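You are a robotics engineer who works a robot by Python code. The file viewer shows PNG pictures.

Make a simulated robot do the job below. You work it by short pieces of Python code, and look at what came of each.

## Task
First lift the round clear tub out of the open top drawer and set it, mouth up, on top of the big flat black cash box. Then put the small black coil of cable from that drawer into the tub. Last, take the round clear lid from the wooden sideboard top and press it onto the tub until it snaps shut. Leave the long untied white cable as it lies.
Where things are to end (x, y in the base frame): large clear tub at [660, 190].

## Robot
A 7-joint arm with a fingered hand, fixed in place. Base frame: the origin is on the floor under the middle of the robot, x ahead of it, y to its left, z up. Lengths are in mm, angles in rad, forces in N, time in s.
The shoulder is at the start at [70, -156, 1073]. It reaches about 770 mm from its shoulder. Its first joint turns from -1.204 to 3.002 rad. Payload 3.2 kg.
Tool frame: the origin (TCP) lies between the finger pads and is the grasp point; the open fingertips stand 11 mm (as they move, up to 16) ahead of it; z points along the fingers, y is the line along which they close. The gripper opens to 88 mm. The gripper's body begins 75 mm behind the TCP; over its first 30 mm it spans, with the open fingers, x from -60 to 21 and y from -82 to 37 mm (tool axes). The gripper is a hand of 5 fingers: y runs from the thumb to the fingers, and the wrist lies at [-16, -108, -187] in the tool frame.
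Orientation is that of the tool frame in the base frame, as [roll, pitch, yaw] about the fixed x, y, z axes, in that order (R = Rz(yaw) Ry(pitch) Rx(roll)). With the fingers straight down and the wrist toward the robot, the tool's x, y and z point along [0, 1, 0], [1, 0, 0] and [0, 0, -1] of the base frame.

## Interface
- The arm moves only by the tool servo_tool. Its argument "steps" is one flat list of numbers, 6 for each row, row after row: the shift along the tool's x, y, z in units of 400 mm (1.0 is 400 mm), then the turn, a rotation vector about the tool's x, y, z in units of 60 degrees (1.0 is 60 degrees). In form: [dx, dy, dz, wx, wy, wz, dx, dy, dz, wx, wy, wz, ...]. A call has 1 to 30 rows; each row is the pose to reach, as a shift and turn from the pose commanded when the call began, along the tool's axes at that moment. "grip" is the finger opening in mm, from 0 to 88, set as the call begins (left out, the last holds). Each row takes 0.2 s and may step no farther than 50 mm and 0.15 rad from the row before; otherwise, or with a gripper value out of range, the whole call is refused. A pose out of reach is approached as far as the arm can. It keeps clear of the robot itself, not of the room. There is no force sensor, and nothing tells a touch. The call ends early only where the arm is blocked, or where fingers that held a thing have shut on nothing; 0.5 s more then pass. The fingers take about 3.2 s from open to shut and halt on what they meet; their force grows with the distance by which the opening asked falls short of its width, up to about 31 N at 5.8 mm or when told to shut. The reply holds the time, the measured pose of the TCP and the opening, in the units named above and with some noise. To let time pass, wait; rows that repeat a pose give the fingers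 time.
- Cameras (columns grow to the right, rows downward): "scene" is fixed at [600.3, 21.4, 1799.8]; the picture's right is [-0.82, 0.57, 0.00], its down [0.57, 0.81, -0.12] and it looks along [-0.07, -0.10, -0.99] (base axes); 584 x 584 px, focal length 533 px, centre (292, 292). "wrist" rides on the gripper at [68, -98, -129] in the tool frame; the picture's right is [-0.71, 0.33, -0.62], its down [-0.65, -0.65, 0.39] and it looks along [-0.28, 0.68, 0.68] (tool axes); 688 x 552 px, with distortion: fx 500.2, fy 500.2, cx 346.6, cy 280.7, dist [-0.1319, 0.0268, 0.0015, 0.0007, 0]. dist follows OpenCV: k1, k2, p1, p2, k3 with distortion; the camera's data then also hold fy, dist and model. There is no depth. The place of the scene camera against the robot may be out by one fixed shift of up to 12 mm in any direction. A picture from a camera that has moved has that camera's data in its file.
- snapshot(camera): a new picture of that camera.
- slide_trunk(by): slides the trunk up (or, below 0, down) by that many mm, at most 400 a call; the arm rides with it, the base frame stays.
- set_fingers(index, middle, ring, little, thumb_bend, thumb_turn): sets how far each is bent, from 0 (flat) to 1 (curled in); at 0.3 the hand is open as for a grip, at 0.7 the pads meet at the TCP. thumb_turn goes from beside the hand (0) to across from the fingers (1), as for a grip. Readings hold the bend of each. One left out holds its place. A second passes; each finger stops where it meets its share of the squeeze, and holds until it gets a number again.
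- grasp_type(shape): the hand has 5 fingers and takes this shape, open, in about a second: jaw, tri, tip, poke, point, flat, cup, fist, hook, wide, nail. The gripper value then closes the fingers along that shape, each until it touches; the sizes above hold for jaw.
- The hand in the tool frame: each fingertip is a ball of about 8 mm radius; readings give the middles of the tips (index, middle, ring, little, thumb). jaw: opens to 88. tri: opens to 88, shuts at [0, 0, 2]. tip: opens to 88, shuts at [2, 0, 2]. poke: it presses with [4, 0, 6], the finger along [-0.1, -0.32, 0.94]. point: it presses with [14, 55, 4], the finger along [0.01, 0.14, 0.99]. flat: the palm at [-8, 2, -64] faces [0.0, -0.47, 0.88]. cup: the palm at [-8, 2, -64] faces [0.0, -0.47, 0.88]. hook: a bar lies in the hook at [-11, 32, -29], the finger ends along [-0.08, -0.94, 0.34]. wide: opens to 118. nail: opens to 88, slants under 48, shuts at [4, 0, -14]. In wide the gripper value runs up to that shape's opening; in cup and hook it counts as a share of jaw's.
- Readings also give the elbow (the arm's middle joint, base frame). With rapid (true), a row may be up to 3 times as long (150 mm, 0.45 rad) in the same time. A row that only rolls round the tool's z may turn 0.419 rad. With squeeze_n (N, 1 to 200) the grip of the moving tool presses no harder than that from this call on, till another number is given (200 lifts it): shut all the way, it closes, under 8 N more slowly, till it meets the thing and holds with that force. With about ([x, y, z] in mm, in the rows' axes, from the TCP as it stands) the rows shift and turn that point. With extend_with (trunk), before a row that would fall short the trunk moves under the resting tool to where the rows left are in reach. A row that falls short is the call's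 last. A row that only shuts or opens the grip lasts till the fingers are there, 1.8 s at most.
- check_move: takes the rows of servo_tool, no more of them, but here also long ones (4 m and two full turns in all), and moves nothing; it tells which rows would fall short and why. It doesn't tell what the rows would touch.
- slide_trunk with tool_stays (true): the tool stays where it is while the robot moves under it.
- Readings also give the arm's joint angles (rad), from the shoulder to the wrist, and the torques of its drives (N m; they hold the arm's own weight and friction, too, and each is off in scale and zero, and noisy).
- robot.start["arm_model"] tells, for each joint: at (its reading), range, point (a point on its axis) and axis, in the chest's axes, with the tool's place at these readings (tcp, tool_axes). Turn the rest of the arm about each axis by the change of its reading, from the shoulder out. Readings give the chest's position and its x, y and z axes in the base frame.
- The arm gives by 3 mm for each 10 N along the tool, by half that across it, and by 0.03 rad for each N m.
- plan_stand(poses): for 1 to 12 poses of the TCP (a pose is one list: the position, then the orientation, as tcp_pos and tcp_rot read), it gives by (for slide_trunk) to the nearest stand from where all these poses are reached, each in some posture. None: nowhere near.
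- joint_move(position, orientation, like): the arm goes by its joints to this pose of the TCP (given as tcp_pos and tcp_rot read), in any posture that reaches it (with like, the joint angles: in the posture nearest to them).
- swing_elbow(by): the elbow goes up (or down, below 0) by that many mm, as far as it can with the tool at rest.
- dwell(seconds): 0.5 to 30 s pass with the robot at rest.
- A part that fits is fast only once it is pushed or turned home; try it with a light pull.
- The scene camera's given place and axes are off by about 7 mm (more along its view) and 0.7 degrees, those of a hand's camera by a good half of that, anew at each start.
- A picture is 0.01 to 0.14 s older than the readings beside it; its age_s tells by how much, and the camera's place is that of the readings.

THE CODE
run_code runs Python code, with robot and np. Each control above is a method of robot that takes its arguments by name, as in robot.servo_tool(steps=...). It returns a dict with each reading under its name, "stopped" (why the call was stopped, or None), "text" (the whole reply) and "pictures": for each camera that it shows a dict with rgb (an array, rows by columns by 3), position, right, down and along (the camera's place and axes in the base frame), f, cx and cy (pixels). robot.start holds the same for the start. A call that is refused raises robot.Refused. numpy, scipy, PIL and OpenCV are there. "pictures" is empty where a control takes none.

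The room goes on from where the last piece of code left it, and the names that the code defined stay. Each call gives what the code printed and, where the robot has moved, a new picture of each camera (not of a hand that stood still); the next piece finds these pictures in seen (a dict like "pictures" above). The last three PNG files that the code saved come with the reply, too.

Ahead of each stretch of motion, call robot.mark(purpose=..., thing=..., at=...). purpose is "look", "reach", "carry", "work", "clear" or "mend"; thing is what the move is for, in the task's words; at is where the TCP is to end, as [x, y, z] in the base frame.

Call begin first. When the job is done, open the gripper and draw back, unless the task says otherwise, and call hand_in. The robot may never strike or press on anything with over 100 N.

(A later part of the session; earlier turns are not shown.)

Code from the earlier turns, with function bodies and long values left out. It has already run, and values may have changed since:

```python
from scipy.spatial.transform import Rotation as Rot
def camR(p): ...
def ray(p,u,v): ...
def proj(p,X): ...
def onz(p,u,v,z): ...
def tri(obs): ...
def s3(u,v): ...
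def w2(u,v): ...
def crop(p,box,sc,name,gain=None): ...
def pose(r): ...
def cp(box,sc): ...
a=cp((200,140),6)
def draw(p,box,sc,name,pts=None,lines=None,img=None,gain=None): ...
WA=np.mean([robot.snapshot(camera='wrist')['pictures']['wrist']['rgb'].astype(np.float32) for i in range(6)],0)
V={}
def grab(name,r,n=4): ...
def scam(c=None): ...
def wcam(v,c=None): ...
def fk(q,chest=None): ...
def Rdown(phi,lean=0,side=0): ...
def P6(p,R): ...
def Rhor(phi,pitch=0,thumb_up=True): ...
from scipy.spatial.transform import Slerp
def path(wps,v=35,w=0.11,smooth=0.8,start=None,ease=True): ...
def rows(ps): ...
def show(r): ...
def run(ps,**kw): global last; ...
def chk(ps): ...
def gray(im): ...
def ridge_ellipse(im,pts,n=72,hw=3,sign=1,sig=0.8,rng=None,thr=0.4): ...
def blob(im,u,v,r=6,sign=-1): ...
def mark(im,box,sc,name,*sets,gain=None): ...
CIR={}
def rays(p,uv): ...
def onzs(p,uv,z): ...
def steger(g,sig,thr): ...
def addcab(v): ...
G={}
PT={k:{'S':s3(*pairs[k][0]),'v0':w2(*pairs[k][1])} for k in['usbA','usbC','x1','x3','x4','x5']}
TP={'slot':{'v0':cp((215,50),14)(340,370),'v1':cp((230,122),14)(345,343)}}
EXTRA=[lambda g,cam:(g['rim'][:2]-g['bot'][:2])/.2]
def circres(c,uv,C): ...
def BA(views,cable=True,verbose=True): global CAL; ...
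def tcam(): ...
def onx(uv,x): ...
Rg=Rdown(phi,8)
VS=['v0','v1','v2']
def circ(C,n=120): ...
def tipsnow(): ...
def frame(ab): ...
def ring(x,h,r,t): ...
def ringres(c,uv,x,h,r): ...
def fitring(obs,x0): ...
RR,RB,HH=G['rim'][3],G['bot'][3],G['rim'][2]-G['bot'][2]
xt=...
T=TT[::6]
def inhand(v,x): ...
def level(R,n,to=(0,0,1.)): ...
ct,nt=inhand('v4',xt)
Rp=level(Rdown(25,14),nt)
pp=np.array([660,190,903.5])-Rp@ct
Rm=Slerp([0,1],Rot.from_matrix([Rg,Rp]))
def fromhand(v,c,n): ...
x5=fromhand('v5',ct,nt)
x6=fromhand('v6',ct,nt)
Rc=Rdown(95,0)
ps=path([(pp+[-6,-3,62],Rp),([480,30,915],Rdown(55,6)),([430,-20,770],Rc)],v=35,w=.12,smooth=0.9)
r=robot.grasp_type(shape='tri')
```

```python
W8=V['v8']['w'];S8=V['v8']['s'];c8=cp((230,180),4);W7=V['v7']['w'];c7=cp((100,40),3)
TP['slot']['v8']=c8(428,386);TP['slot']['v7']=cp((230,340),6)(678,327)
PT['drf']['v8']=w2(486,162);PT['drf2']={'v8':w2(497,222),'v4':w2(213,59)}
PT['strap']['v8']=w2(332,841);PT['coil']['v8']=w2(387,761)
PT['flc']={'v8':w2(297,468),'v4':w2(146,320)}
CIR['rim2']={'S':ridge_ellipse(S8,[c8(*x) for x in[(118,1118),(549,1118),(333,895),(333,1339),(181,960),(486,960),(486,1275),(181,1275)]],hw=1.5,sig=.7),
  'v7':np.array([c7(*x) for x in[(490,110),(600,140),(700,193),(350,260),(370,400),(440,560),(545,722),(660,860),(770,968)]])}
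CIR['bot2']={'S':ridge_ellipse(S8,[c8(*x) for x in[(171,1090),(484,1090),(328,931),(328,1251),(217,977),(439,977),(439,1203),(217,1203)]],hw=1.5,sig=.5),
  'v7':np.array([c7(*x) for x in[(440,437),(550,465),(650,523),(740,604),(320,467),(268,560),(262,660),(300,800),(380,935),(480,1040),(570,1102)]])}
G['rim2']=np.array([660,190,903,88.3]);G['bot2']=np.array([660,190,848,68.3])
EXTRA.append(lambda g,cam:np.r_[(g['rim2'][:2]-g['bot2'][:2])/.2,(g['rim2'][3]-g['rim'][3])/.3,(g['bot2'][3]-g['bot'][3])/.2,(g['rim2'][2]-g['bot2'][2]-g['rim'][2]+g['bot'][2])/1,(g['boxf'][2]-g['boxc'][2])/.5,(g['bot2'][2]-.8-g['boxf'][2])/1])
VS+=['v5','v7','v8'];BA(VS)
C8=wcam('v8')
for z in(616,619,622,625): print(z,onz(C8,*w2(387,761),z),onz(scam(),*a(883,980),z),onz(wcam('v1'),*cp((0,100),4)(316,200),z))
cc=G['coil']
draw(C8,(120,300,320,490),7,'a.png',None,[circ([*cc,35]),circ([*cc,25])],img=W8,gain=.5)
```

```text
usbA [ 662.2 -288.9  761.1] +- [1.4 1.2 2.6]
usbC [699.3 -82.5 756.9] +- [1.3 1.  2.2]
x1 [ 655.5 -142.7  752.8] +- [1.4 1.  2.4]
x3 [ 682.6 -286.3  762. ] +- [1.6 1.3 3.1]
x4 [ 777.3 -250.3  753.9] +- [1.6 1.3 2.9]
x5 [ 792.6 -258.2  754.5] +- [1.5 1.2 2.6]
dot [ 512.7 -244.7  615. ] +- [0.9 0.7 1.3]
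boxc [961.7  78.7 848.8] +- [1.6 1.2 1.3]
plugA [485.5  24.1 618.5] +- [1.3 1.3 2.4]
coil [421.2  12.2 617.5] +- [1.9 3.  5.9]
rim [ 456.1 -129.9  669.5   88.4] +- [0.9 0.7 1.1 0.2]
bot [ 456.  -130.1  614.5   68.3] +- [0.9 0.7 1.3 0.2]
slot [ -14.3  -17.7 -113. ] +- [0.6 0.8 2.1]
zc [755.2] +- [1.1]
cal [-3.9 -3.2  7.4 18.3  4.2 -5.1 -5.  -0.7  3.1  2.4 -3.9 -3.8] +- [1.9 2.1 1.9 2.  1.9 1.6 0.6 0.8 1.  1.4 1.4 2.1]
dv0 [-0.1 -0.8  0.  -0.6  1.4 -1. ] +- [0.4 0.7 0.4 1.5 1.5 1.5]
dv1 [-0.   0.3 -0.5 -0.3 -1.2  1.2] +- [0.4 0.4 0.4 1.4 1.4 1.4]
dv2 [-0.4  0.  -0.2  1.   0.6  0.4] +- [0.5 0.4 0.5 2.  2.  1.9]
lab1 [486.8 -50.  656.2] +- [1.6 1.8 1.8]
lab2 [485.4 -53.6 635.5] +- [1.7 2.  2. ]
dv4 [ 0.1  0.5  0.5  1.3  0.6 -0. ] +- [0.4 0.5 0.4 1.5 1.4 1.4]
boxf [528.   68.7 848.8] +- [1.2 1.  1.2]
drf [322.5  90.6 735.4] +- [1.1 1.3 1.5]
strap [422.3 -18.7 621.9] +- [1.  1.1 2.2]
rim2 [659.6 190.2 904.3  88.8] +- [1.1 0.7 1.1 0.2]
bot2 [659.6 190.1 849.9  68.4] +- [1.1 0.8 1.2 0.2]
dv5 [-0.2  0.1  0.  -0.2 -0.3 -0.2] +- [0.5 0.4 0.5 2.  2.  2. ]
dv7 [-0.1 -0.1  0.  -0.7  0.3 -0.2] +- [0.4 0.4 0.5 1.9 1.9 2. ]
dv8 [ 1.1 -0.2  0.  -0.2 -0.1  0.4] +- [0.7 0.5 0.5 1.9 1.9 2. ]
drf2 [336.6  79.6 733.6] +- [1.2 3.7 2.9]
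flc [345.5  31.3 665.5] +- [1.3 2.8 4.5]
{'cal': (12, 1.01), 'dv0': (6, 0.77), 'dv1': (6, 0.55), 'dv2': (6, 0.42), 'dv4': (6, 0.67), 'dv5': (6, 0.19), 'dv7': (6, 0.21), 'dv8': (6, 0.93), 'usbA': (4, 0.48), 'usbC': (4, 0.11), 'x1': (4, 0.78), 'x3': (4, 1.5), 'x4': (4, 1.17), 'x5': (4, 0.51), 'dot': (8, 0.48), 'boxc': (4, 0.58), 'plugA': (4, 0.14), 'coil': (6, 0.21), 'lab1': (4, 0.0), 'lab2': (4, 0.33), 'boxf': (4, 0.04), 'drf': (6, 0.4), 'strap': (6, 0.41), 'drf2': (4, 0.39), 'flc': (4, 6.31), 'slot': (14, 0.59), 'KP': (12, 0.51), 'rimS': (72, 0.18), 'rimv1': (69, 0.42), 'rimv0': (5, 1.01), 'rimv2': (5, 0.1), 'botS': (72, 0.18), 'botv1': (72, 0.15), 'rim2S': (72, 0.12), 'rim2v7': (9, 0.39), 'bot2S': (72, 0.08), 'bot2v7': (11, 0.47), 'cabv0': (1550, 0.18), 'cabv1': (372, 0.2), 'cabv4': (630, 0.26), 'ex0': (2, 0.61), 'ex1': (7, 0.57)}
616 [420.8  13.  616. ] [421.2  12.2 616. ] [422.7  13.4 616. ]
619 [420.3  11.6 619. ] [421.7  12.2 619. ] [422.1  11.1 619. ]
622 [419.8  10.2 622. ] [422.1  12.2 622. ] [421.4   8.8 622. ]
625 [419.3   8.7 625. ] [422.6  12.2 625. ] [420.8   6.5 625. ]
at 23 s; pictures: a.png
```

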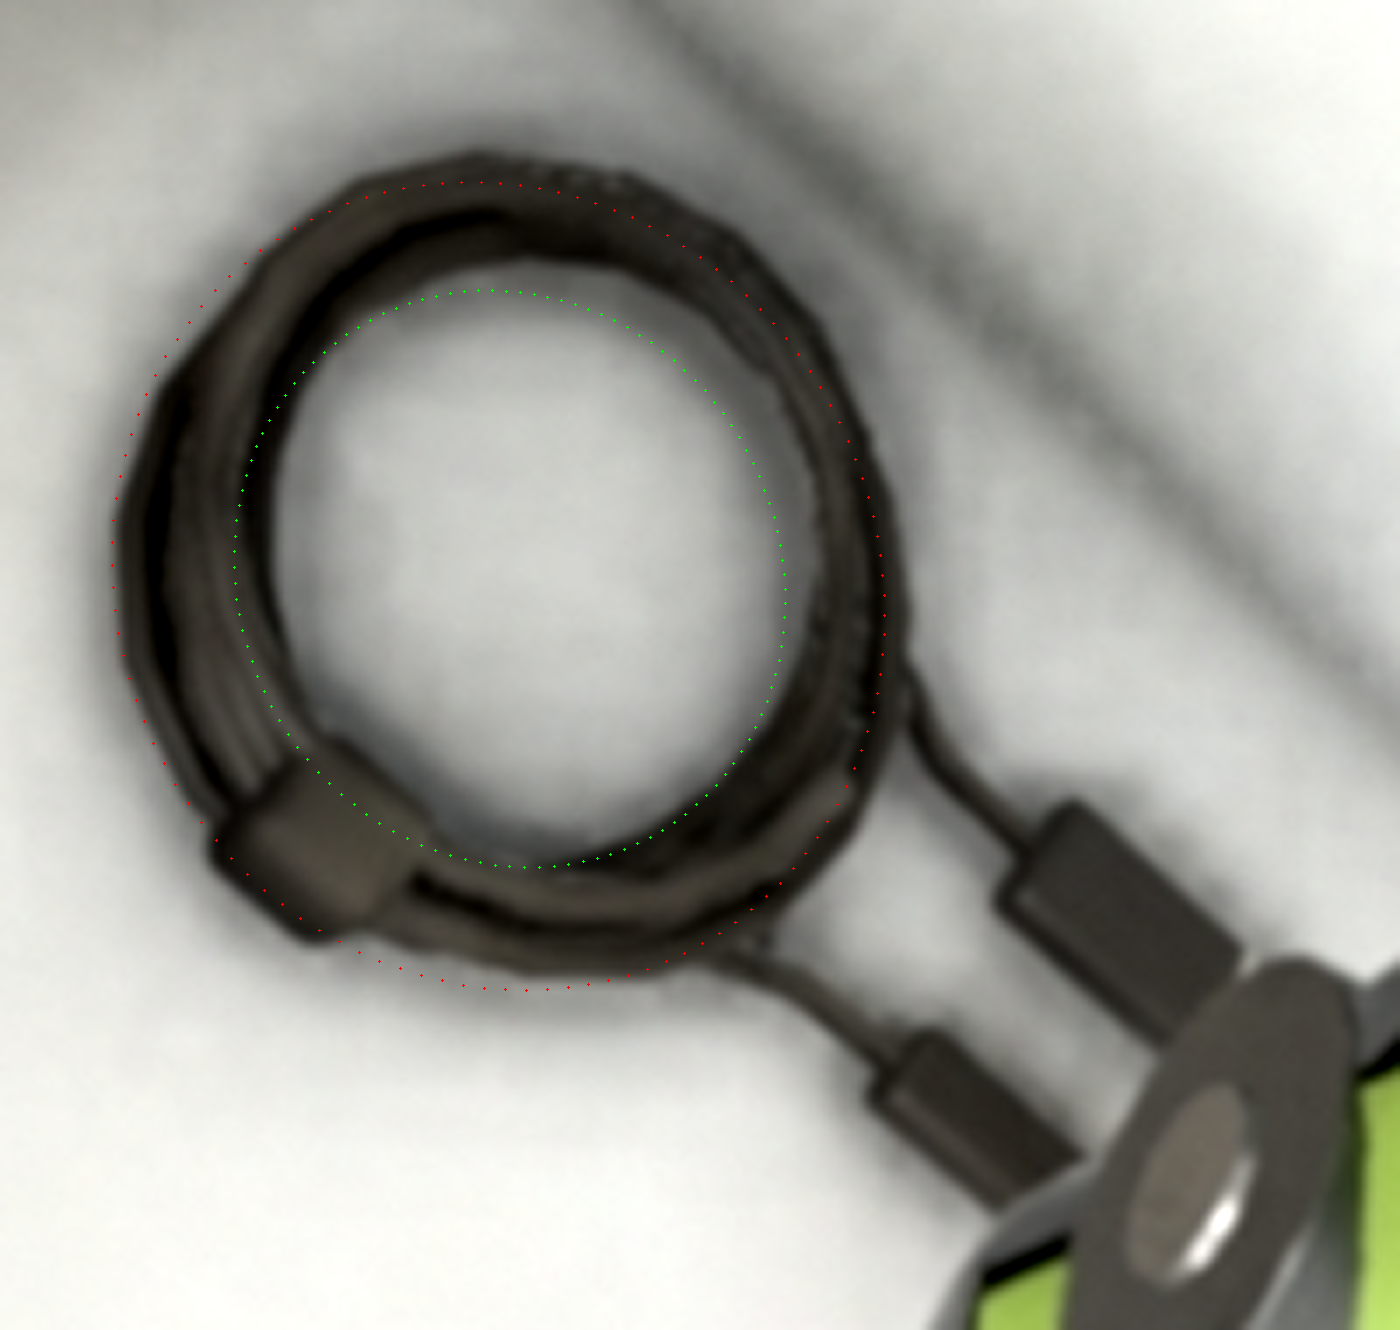

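```python
del PT['flc'],G['flc'];BA(VS,verbose=False);print(G['coil'],G['strap'],G['bot'],G['dot'],G['rim2'],G['boxf'])
pc=np.array([423.6,-16.6,625.0])
ps=path([(pc+[0,0,25],Rc)],v=22)[:-1];ps+=[(pc+[0,0,z],Rc) for z in(17,10,5,2,0)];print([round(p[2]) for p,R in ps]);chk(ps)
r=run(ps,grip=40,squeeze_n=14)
grab('v9',r)
crop(V['v9']['w'],(200,150,520,520),4,'a.png',.5);print(tipsnow())
```

```text
[421.3  12.3 617.4] [422.3 -18.5 621.7] [ 456.2 -130.1  614.4   68.3] [ 512.9 -244.6  615. ] [659.7 190.1 904.2  88.8] [528.1  68.6 848.7]
[765, 751, 730, 710, 690, 669, 655, 642, 635, 630, 627, 625]
12 every row is in reach
fingertips at the last pose, as now bent (base frame): [[411.0, 30.0, 625.0], [429.0, 36.0, 621.0], [452.0, -17.0, 669.0], [466.0, -19.0, 673.0], [428.0, -68.0, 623.0]]
stopped None t 25.7 pos [423.3 -15.8 625.1] err [-0.3  0.8  0.1] roterr(mrad) [ 3.8 -1.7 -3.7] open 40.6
 q [1.302, 0.632, 1.087, 1.393, -0.843, -0.599, -1.449] tau [13.09, 0.46, 5.97, 1.25, 0.48, 0.18, -0.06] elbow [275.9, -281.9, 999.2] chest [0.6, -1.1, 1073.0]
 bend [0.52, 0.52, 0.95, 0.96, 0.53, 1.0] tips [[9.1, 27.8, 2.4], [-10.2, 28.0, 3.1], [-28.3, -4.3, -46.4], [-41.9, -6.9, -51.8], [-0.5, -28.8, 1.6]]
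[[  9.2  28.5   3. ]
 [-10.   28.8   3. ]
 [-28.3  -2.9 -47. ]
 [-42.   -6.1 -52. ]
 [  0.1 -28.5   2. ]]
at 26 s; pictures: scene, wrist, a.png
```

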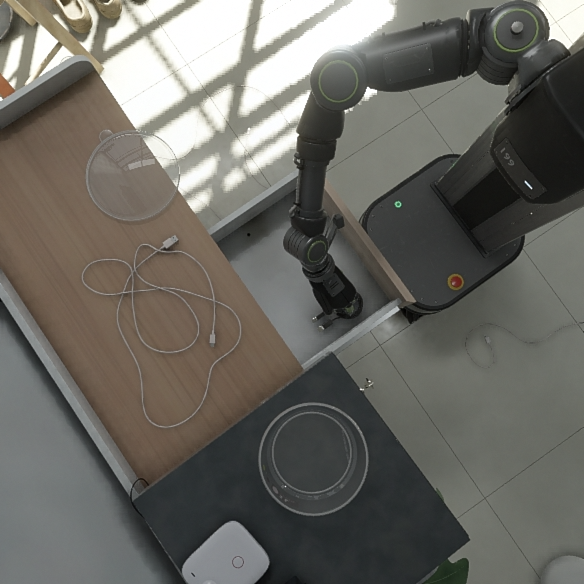

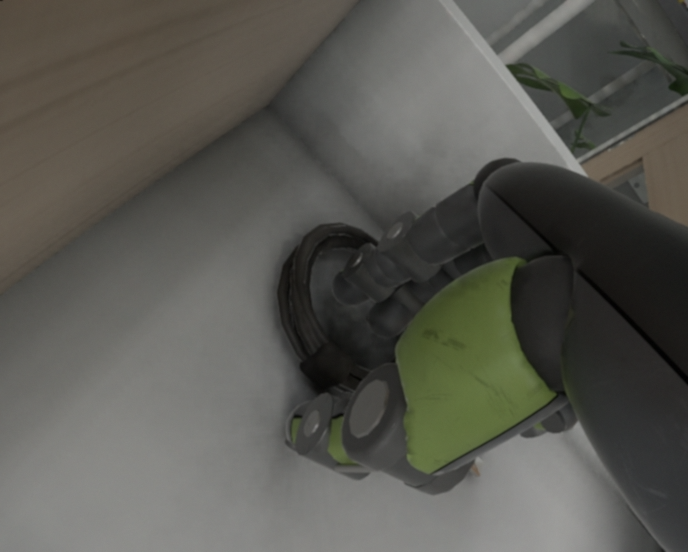

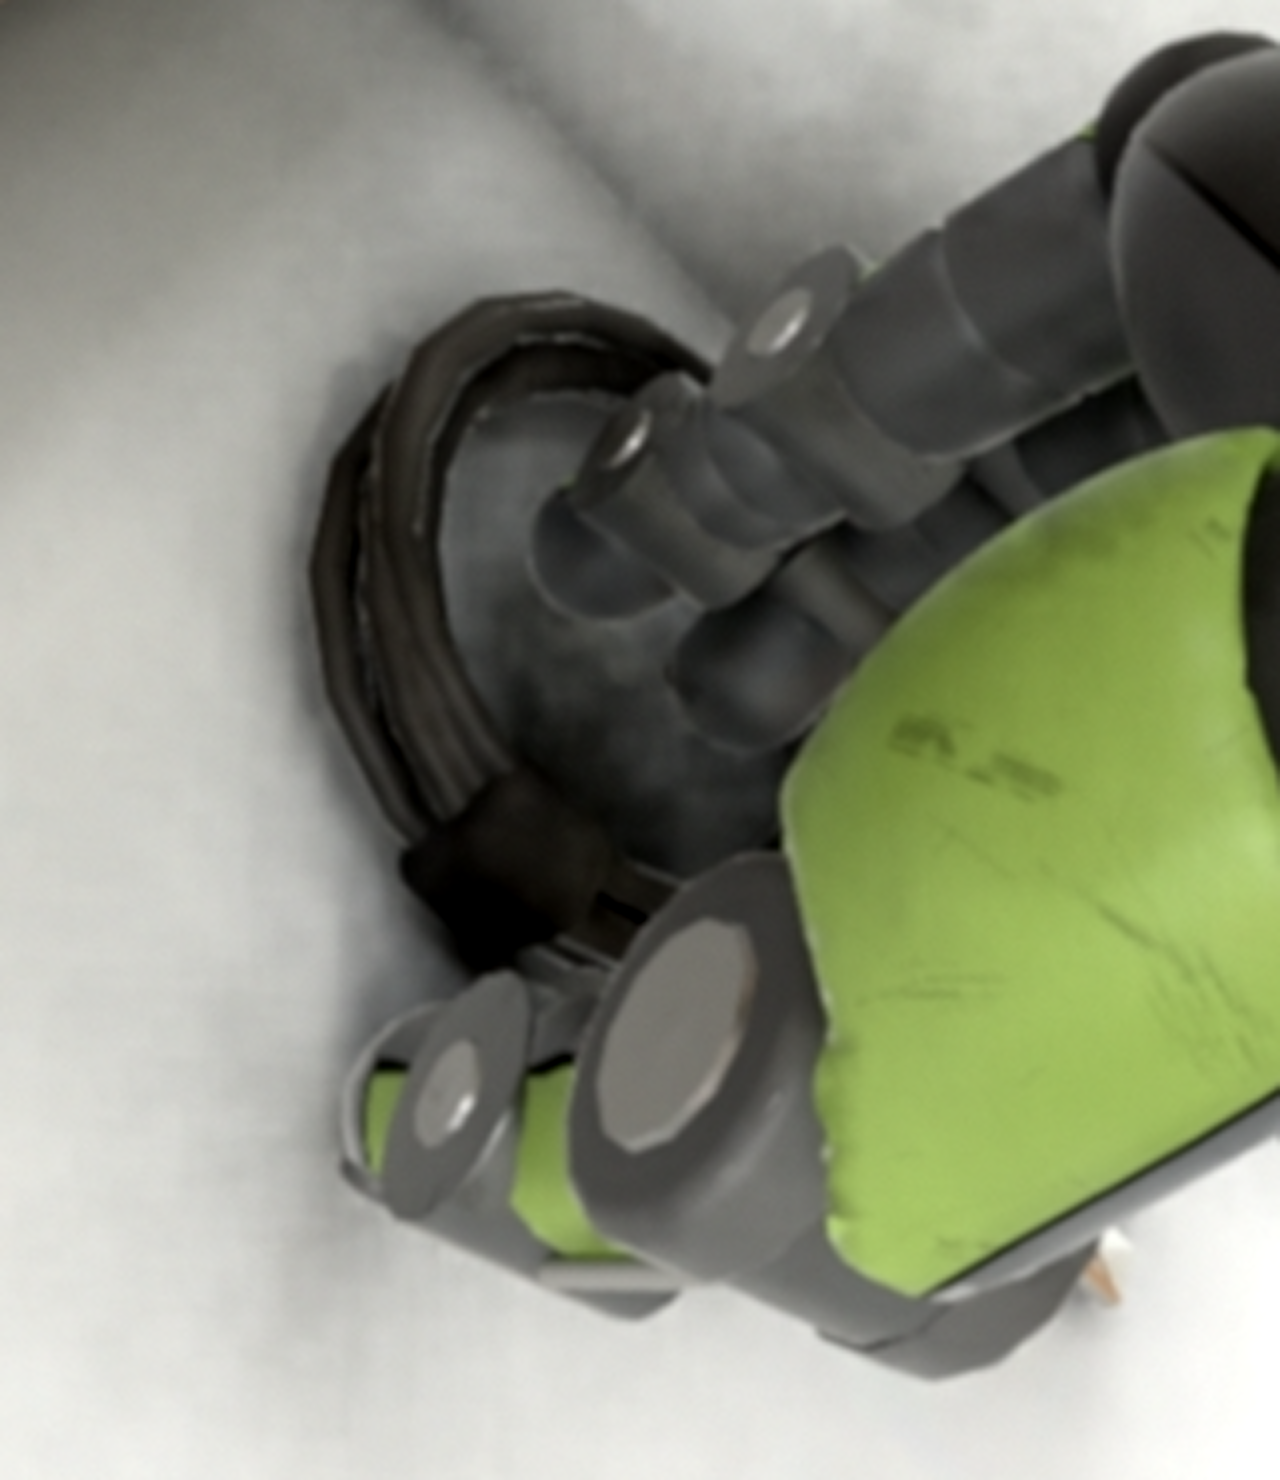

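```python
c9=cp((200,150),4);k8=cp((120,300),7)
print(tri([(wcam('v9'),*c9(545,845)),(wcam('v8'),*k8(335,828)),(scam(),*PT['strap']['S'])]))
print(tri([(wcam('v9'),271,104),(wcam('v8'),*w2(297,468))]), onz(wcam('v9'),271,104,613.5),onz(wcam('v8'),*w2(297,468),613.5))
r=run([(pc,Rc)],grip=0)
grab('v10',r)
crop(V['v10']['w'],(200,150,520,520),4,'a.png',.5);print(tipsnow())
```

```text
(array([422.5, -18.4, 624.8]), [np.float64(0.2607029665477444), np.float64(1.4795702466187), np.float64(1.3835997778901876)])
(array([338. ,  67.3, 613.9]), [np.float64(0.5373742705481956), np.float64(0.5373742705482597)]) [338.5  67.9 613.5] [337.4  67.6 613.5]
stopped None t 28.0 pos [423.2 -15.9 625.1] err [-0.4  0.7  0.1] roterr(mrad) [ 3.8 -1.7 -3.7] open 4.9
 q [1.302, 0.632, 1.087, 1.395, -0.845, -0.599, -1.447] tau [13.05, -0.09, 6.03, 1.23, 0.51, 0.11, -0.05] elbow [274.7, -283.7, 1002.4] chest [0.6, -1.1, 1073.0]
 bend [0.67, 0.67, 0.98, 0.99, 0.67, 1.0] tips [[8.9, 11.4, 0.6], [-8.0, 9.3, 4.2], [-27.8, -4.1, -50.6], [-41.0, -6.8, -54.8], [-0.5, -12.9, 1.8]]
[[  8.6  11.4   1. ]
 [ -8.4  10.9   4. ]
 [-28.3  -2.9 -51. ]
 [-41.   -6.  -56. ]
 [ -0.3 -12.5   2. ]]
at 28 s; pictures: scene, wrist, a.png
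```

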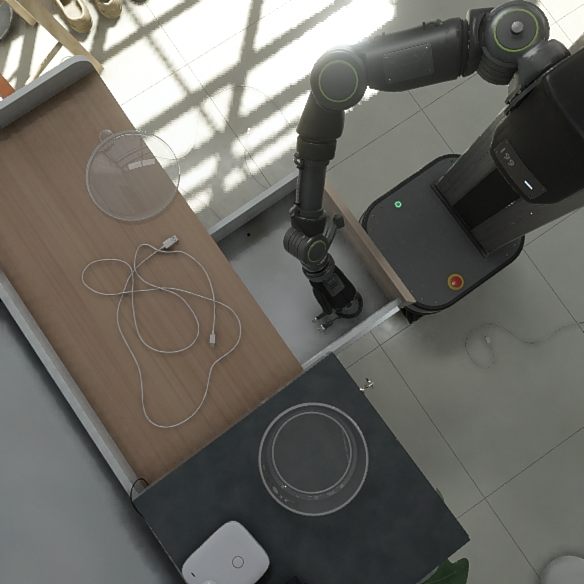

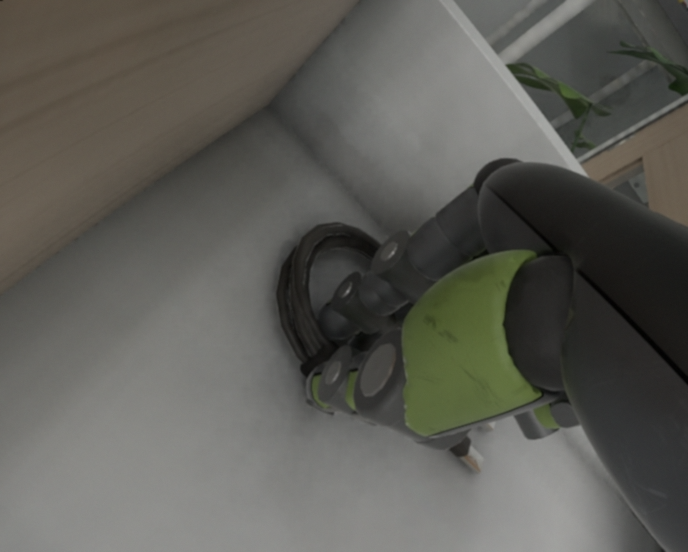

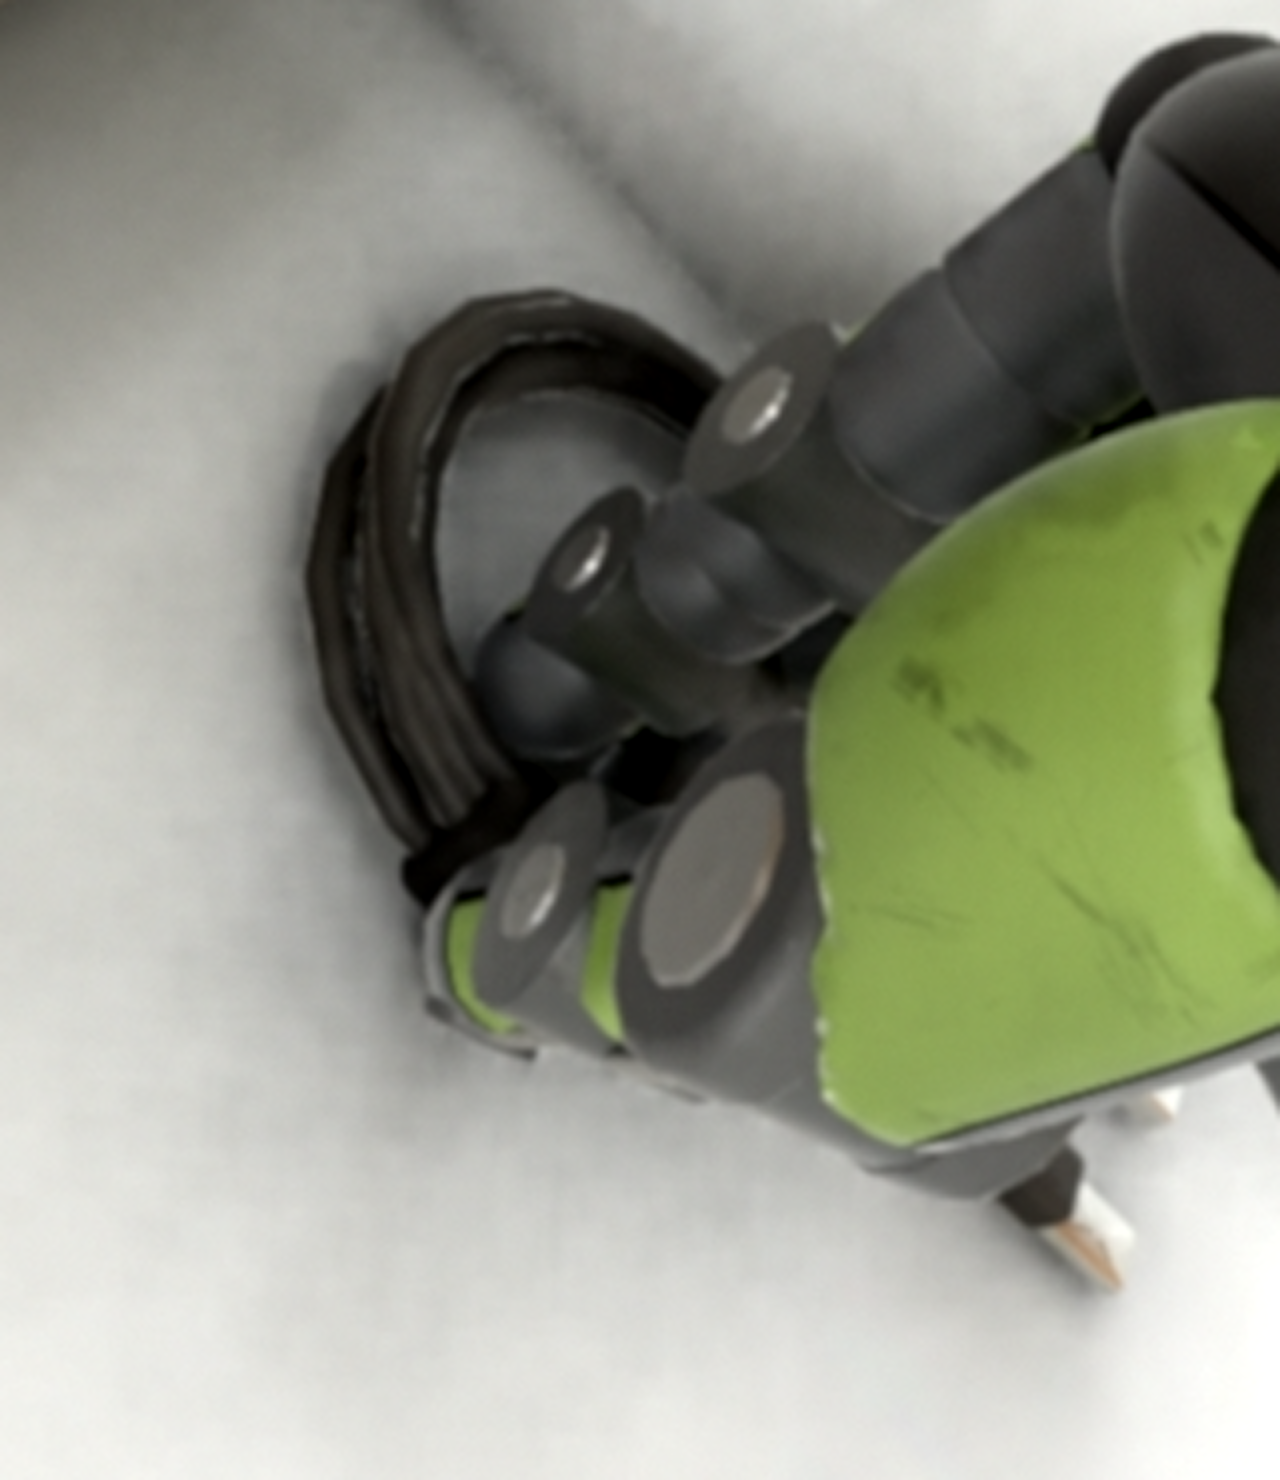

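```python
robot.mark(purpose='carry',thing='small black coil of cable',at=[622,200,864])
ps=[(pc+[0,0,z],Rc) for z in(3,10,22)];ps+=path([(pc+[0,-15,140],Rc)],v=26,start=ps[-1])[1:]
r=run(ps)
grab('v11',r)
crop(V['v11']['w'],(200,150,520,520),4,'a.png',.5);crop(V['v11']['s'],(280,220,420,360),8,'b.png');
```

```text
stopped None t 30.3 pos [422.9 -31.8 765.3] err [-0.7 -0.2  0.3] roterr(mrad) [ 2.8 -1.8 -3.7] open 3.9
 q [1.684, 0.866, 1.058, 1.758, -0.915, -0.763, -1.183] tau [12.71, -0.67, 6.88, 0.5, 0.57, 0.36, -0.05] elbow [249.9, -327.8, 1077.3] chest [0.6, -1.3, 1073.4]
 bend [0.66, 0.66, 1.0, 1.0, 0.68, 1.0] tips [[8.7, 10.5, 1.9], [-8.6, 11.0, 4.3], [-28.2, -1.7, -55.3], [-42.0, -5.5, -59.8], [0.7, -12.1, 2.7]]
at 30 s; pictures: scene, wrist, a.png, b.png
```

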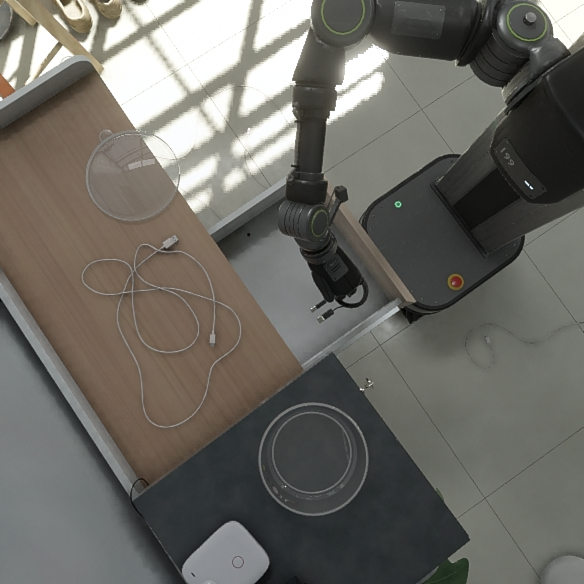

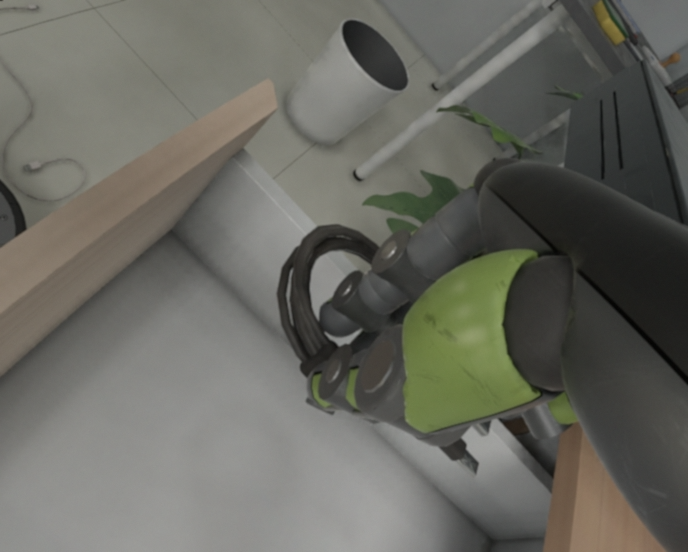

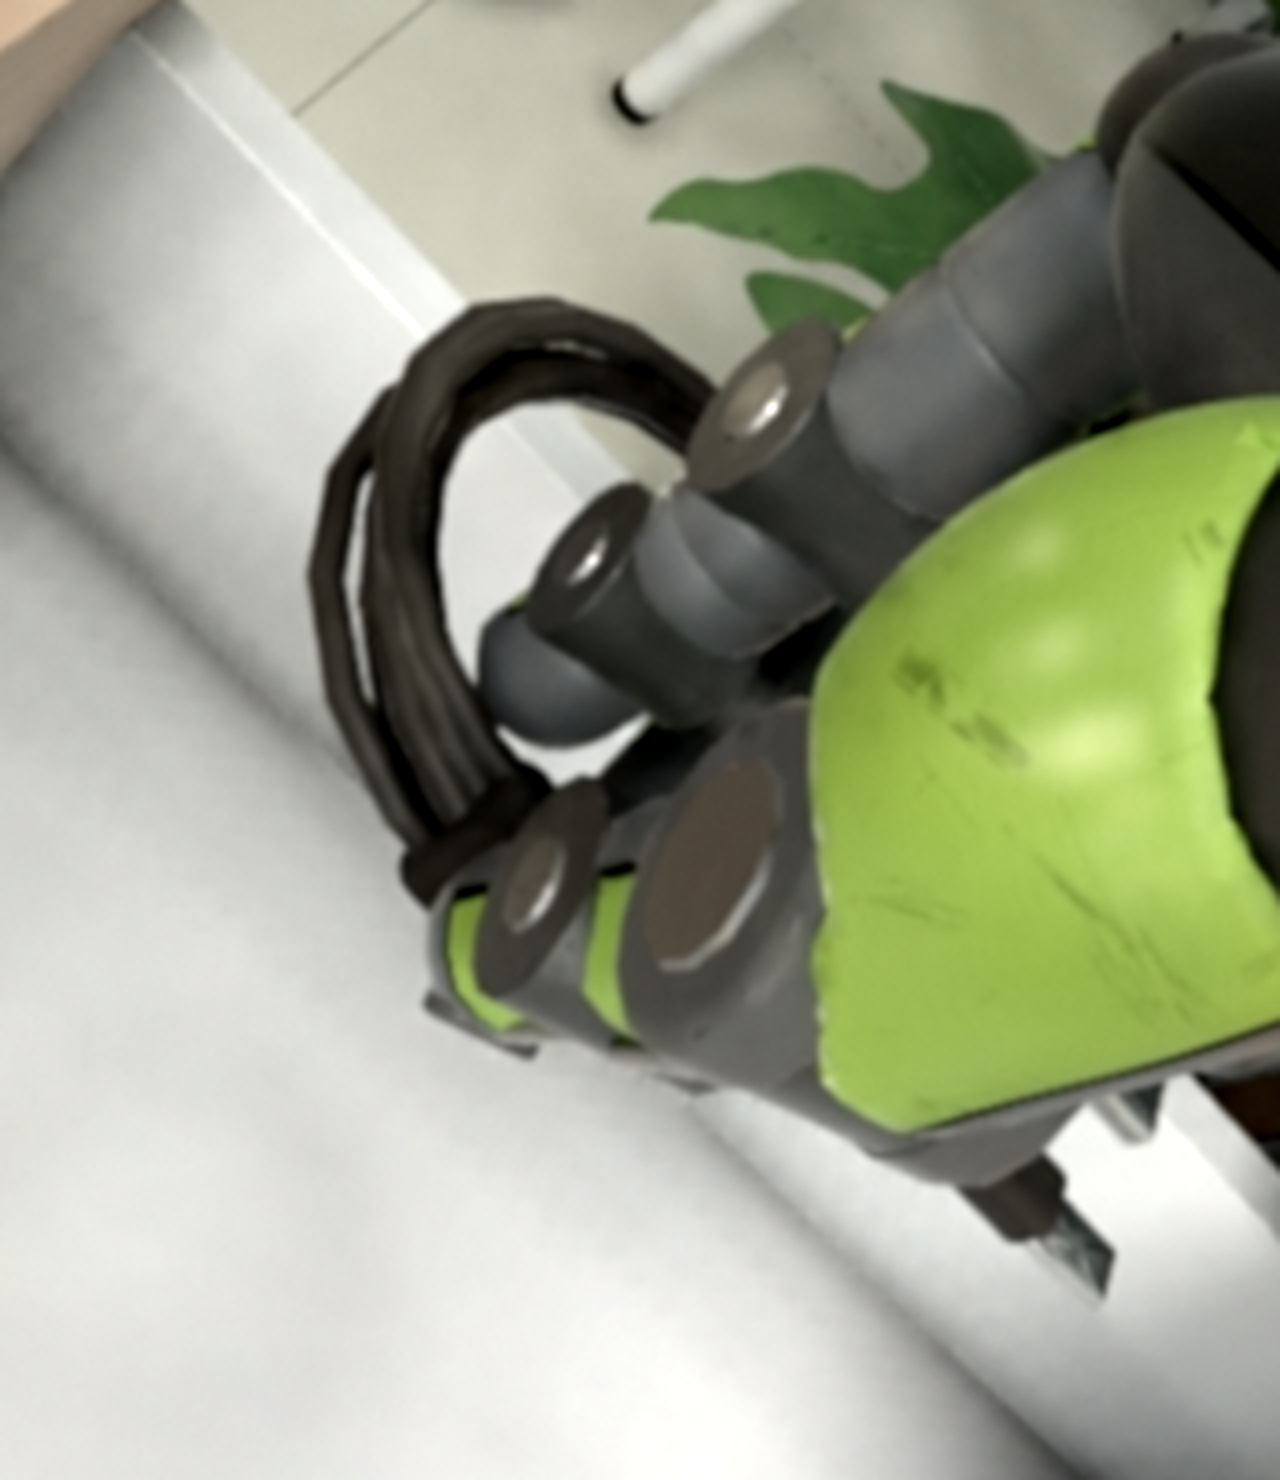

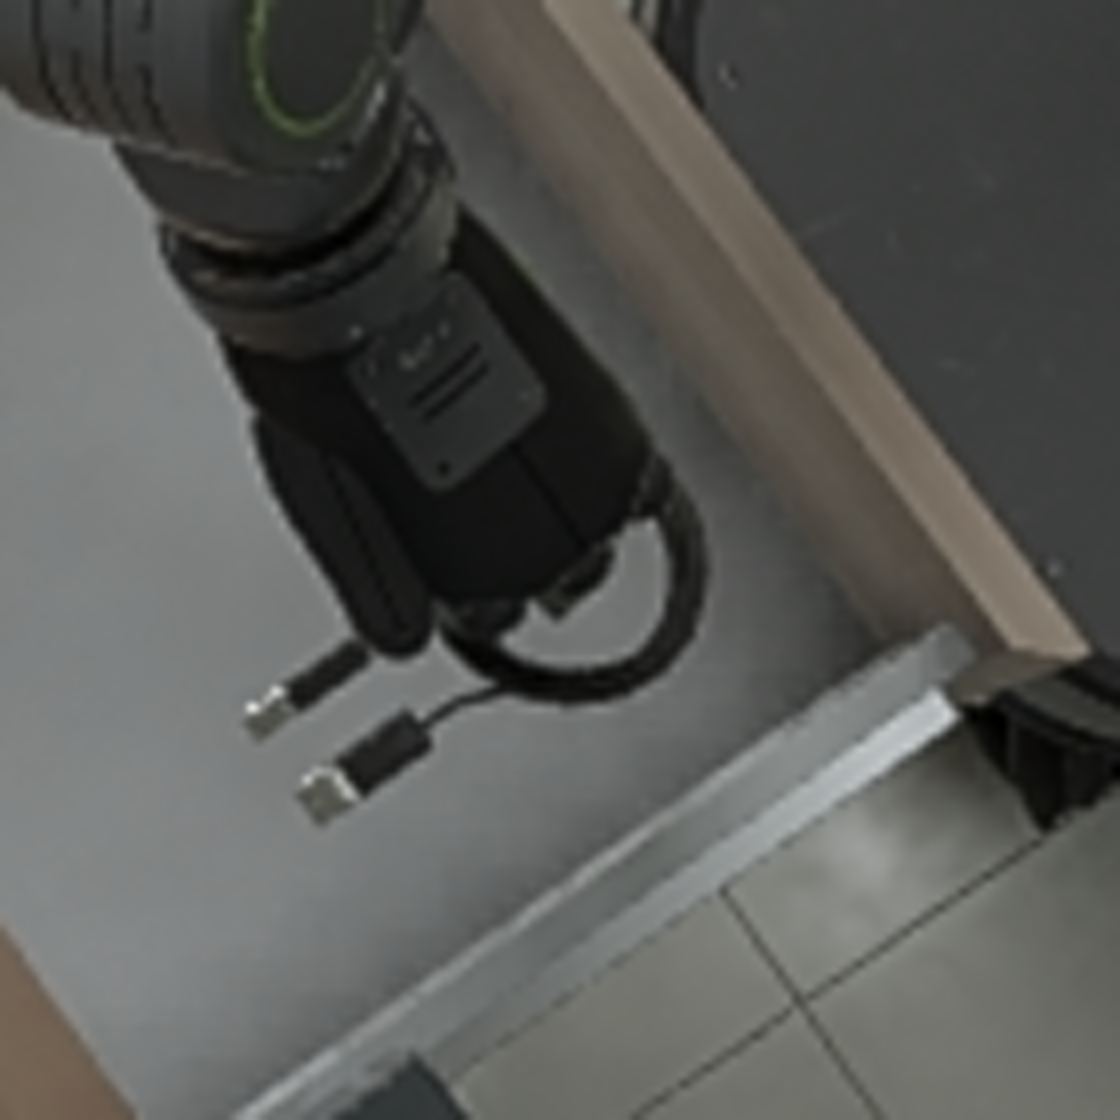

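```python
TC=G['rim2'][:2].copy()
Rd=Rdown(35,7);R0=Rdown(35)
pd=np.r_[TC,866]-R0@np.array([-27,15,0.]);print(pd)
wp=[([432,-10,900],Rdown(75,2)),(pd+[-75,-80,90],Rdown(45,6)),(pd+[0,0,70],Rd)]
chk(path(wp+[(pd,Rd)],v=33,smooth=1.2))
ps=path(wp,v=33,smooth=1.2)
print(np.array([np.r_[p,p+R@[-89,25,14]] for p,R in ps]))
```

```text
[631.9 203.6 866. ]
18 every row is in reach
fingertips at the last pose, as now bent (base frame): [[636.0, 218.0, 865.0], [647.0, 204.0, 863.0], [641.0, 176.0, 921.0], [646.0, 163.0, 925.0], [623.0, 198.0, 862.0]]
[[424.1 -30.4 772.5 511.2   0.6 758.5]
 [425.5 -26.8 794.8 514.2  -0.8 781.1]
 [427.4 -21.9 825.9 518.   -2.9 812.5]
 [429.3 -16.9 857.1 521.1  -5.2 843.8]
 [434.8  -8.7 884.1 527.3  -4.4 871.1]
 [446.8   5.5 903.4 539.4   2.2 890.7]
 [465.5  25.8 915.  557.5  14.6 902.7]
 [486.1  47.9 924.3 576.9  28.9 912.3]
 [506.8  70.  933.5 595.7  43.3 921.9]
 [527.4  92.  942.8 613.7  57.9 931.3]
 [548.2 114.2 949.5 631.5  73.4 938.2]
 [569.2 136.6 950.9 649.7  90.4 939.7]
 [590.3 159.2 947.1 668.3 108.7 936. ]
 [611.6 181.9 941.4 687.  127.6 930.5]
 [626.9 198.1 937.4 700.3 141.3 926.5]
 [631.9 203.6 936.  704.7 145.9 925.2]]
at 30 s; pictures: scene, wrist
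```

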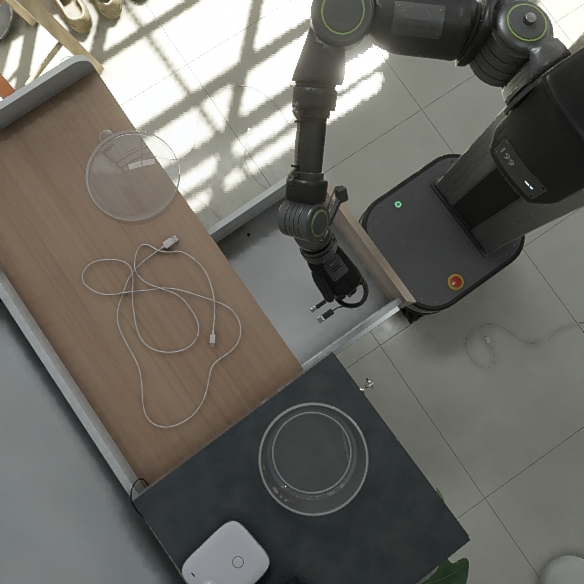

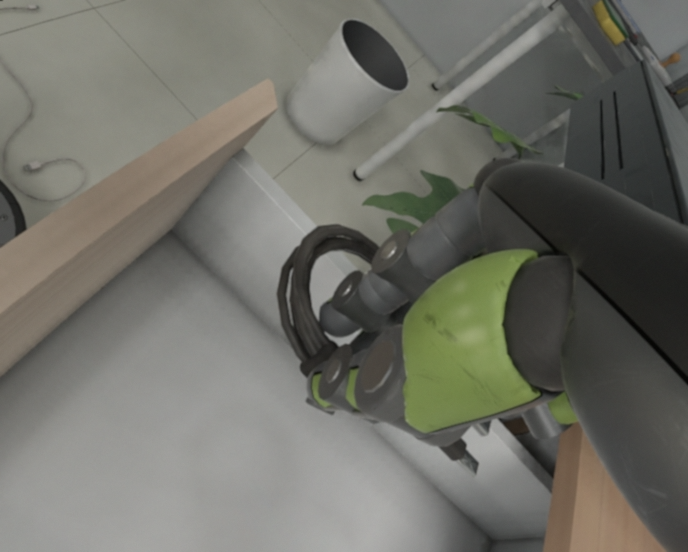

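```python
robot.mark(purpose='carry',thing='small black coil of cable',at=[float(x) for x in pd])
ps=ps+[(pd+[0,0,z],Rd) for z in(62,48,33,20,10,4,0)]
r=run(ps)
grab('v12',r)
crop(V['v12']['w'],(0,0,688,552),2,'a.png',.5);crop(V['v12']['s'],(240,380,400,540),8,'b.png');
```

```text
stopped None t 35.4 pos [633.3 205.3 866.6] err [1.4 1.7 0.6] roterr(mrad) [ 1.4 -2.   2.3] open 6.9
 q [1.761, -0.253, 0.899, 0.667, -1.063, -0.552, 0.269] tau [17.16, 2.06, 4.2, -3.33, 0.08, 0.9, -0.04] elbow [304.0, -73.1, 1101.6] chest [0.6, 0.1, 1072.4]
 bend [0.66, 0.67, 1.0, 1.0, 0.68, 1.0] tips [[9.1, 11.9, 2.2], [-10.0, 10.6, 4.0], [-28.2, -1.7, -55.3], [-42.0, -5.5, -59.8], [-1.8, -12.4, 1.4]]
at 35 s; pictures: scene, wrist, a.png, b.png
```

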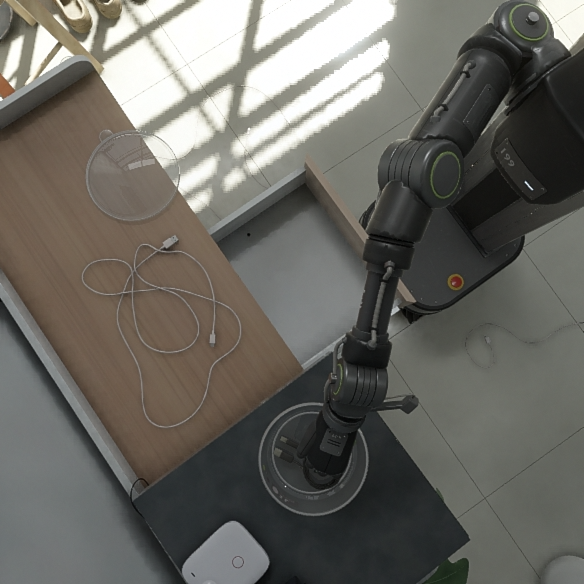

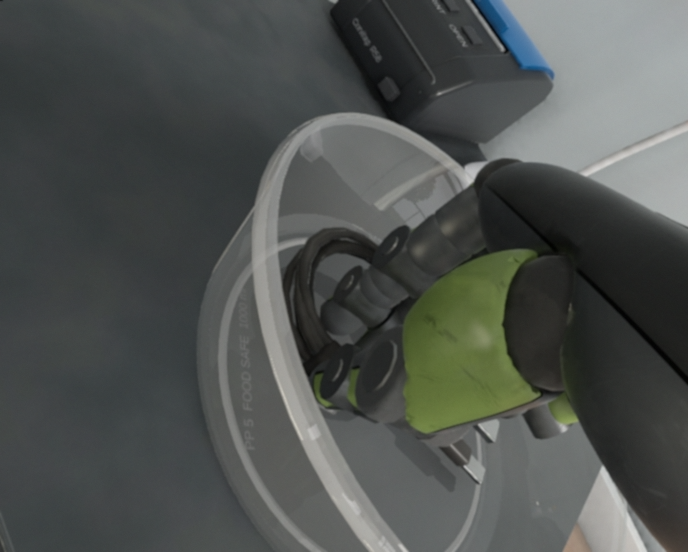

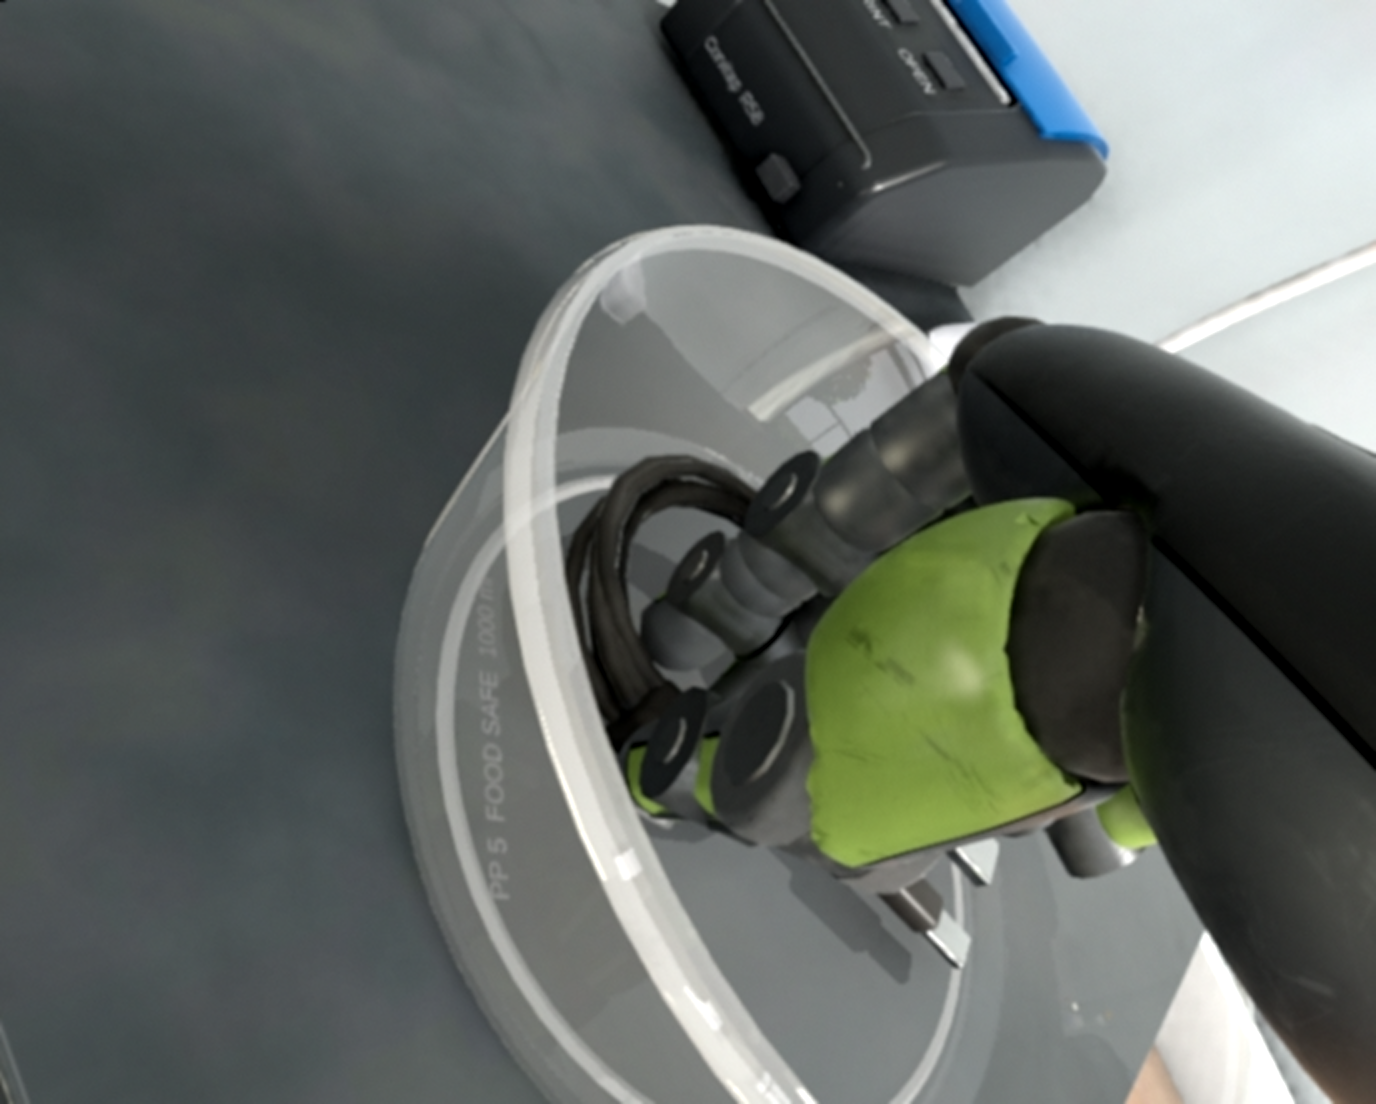

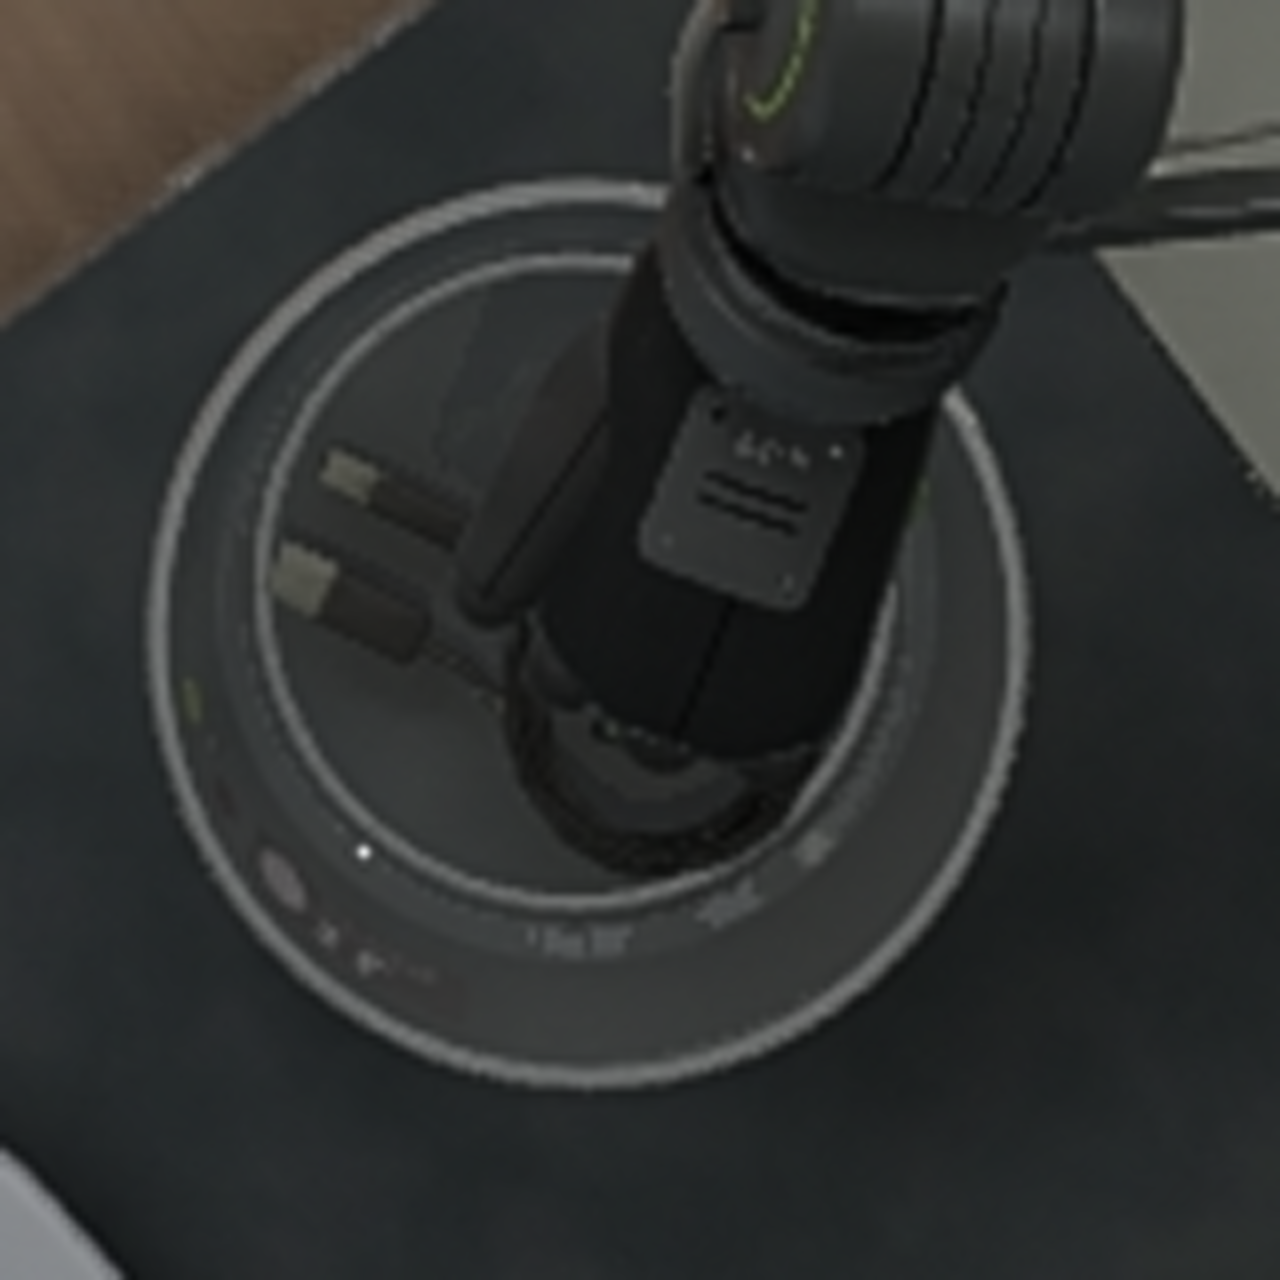

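```python
robot.mark(purpose='clear',thing='small black coil of cable',at=[float(x) for x in pd+[0,0,75]])
r=run([(pd,Rd)],grip=24)
grab('v13',r)
crop(V['v13']['w'],(150,80,620,552),2,'a.png',.5)
Sall=np.mean([V[k]['s'] for k in V if k!='v0'],0)
crop(Sall,(75,115,195,235),11,'b.png')
crop(np.mean([WA,V['v0']['w']],0),(255,270,420,455),7,'c.png',.5);
```

```text
stopped None t 36.8 pos [632.2 206.3 865.5] err [ 0.3  2.7 -0.5] roterr(mrad) [ 3.  -0.8  2.3] open 23.4
 q [1.759, -0.253, 0.897, 0.667, -1.063, -0.552, 0.269] tau [16.51, 1.62, 4.14, -3.38, 0.09, 0.82, -0.04] elbow [301.6, -70.3, 1098.7] chest [0.6, 0.1, 1072.4]
 bend [0.59, 0.59, 0.96, 0.97, 0.6, 1.0] tips [[9.8, 20.6, 3.0], [-9.1, 19.9, 3.9], [-28.0, -4.2, -48.3], [-42.2, -6.5, -53.9], [0.0, -20.7, 3.4]]
at 37 s; pictures: scene, wrist, a.png, b.png, c.png
```

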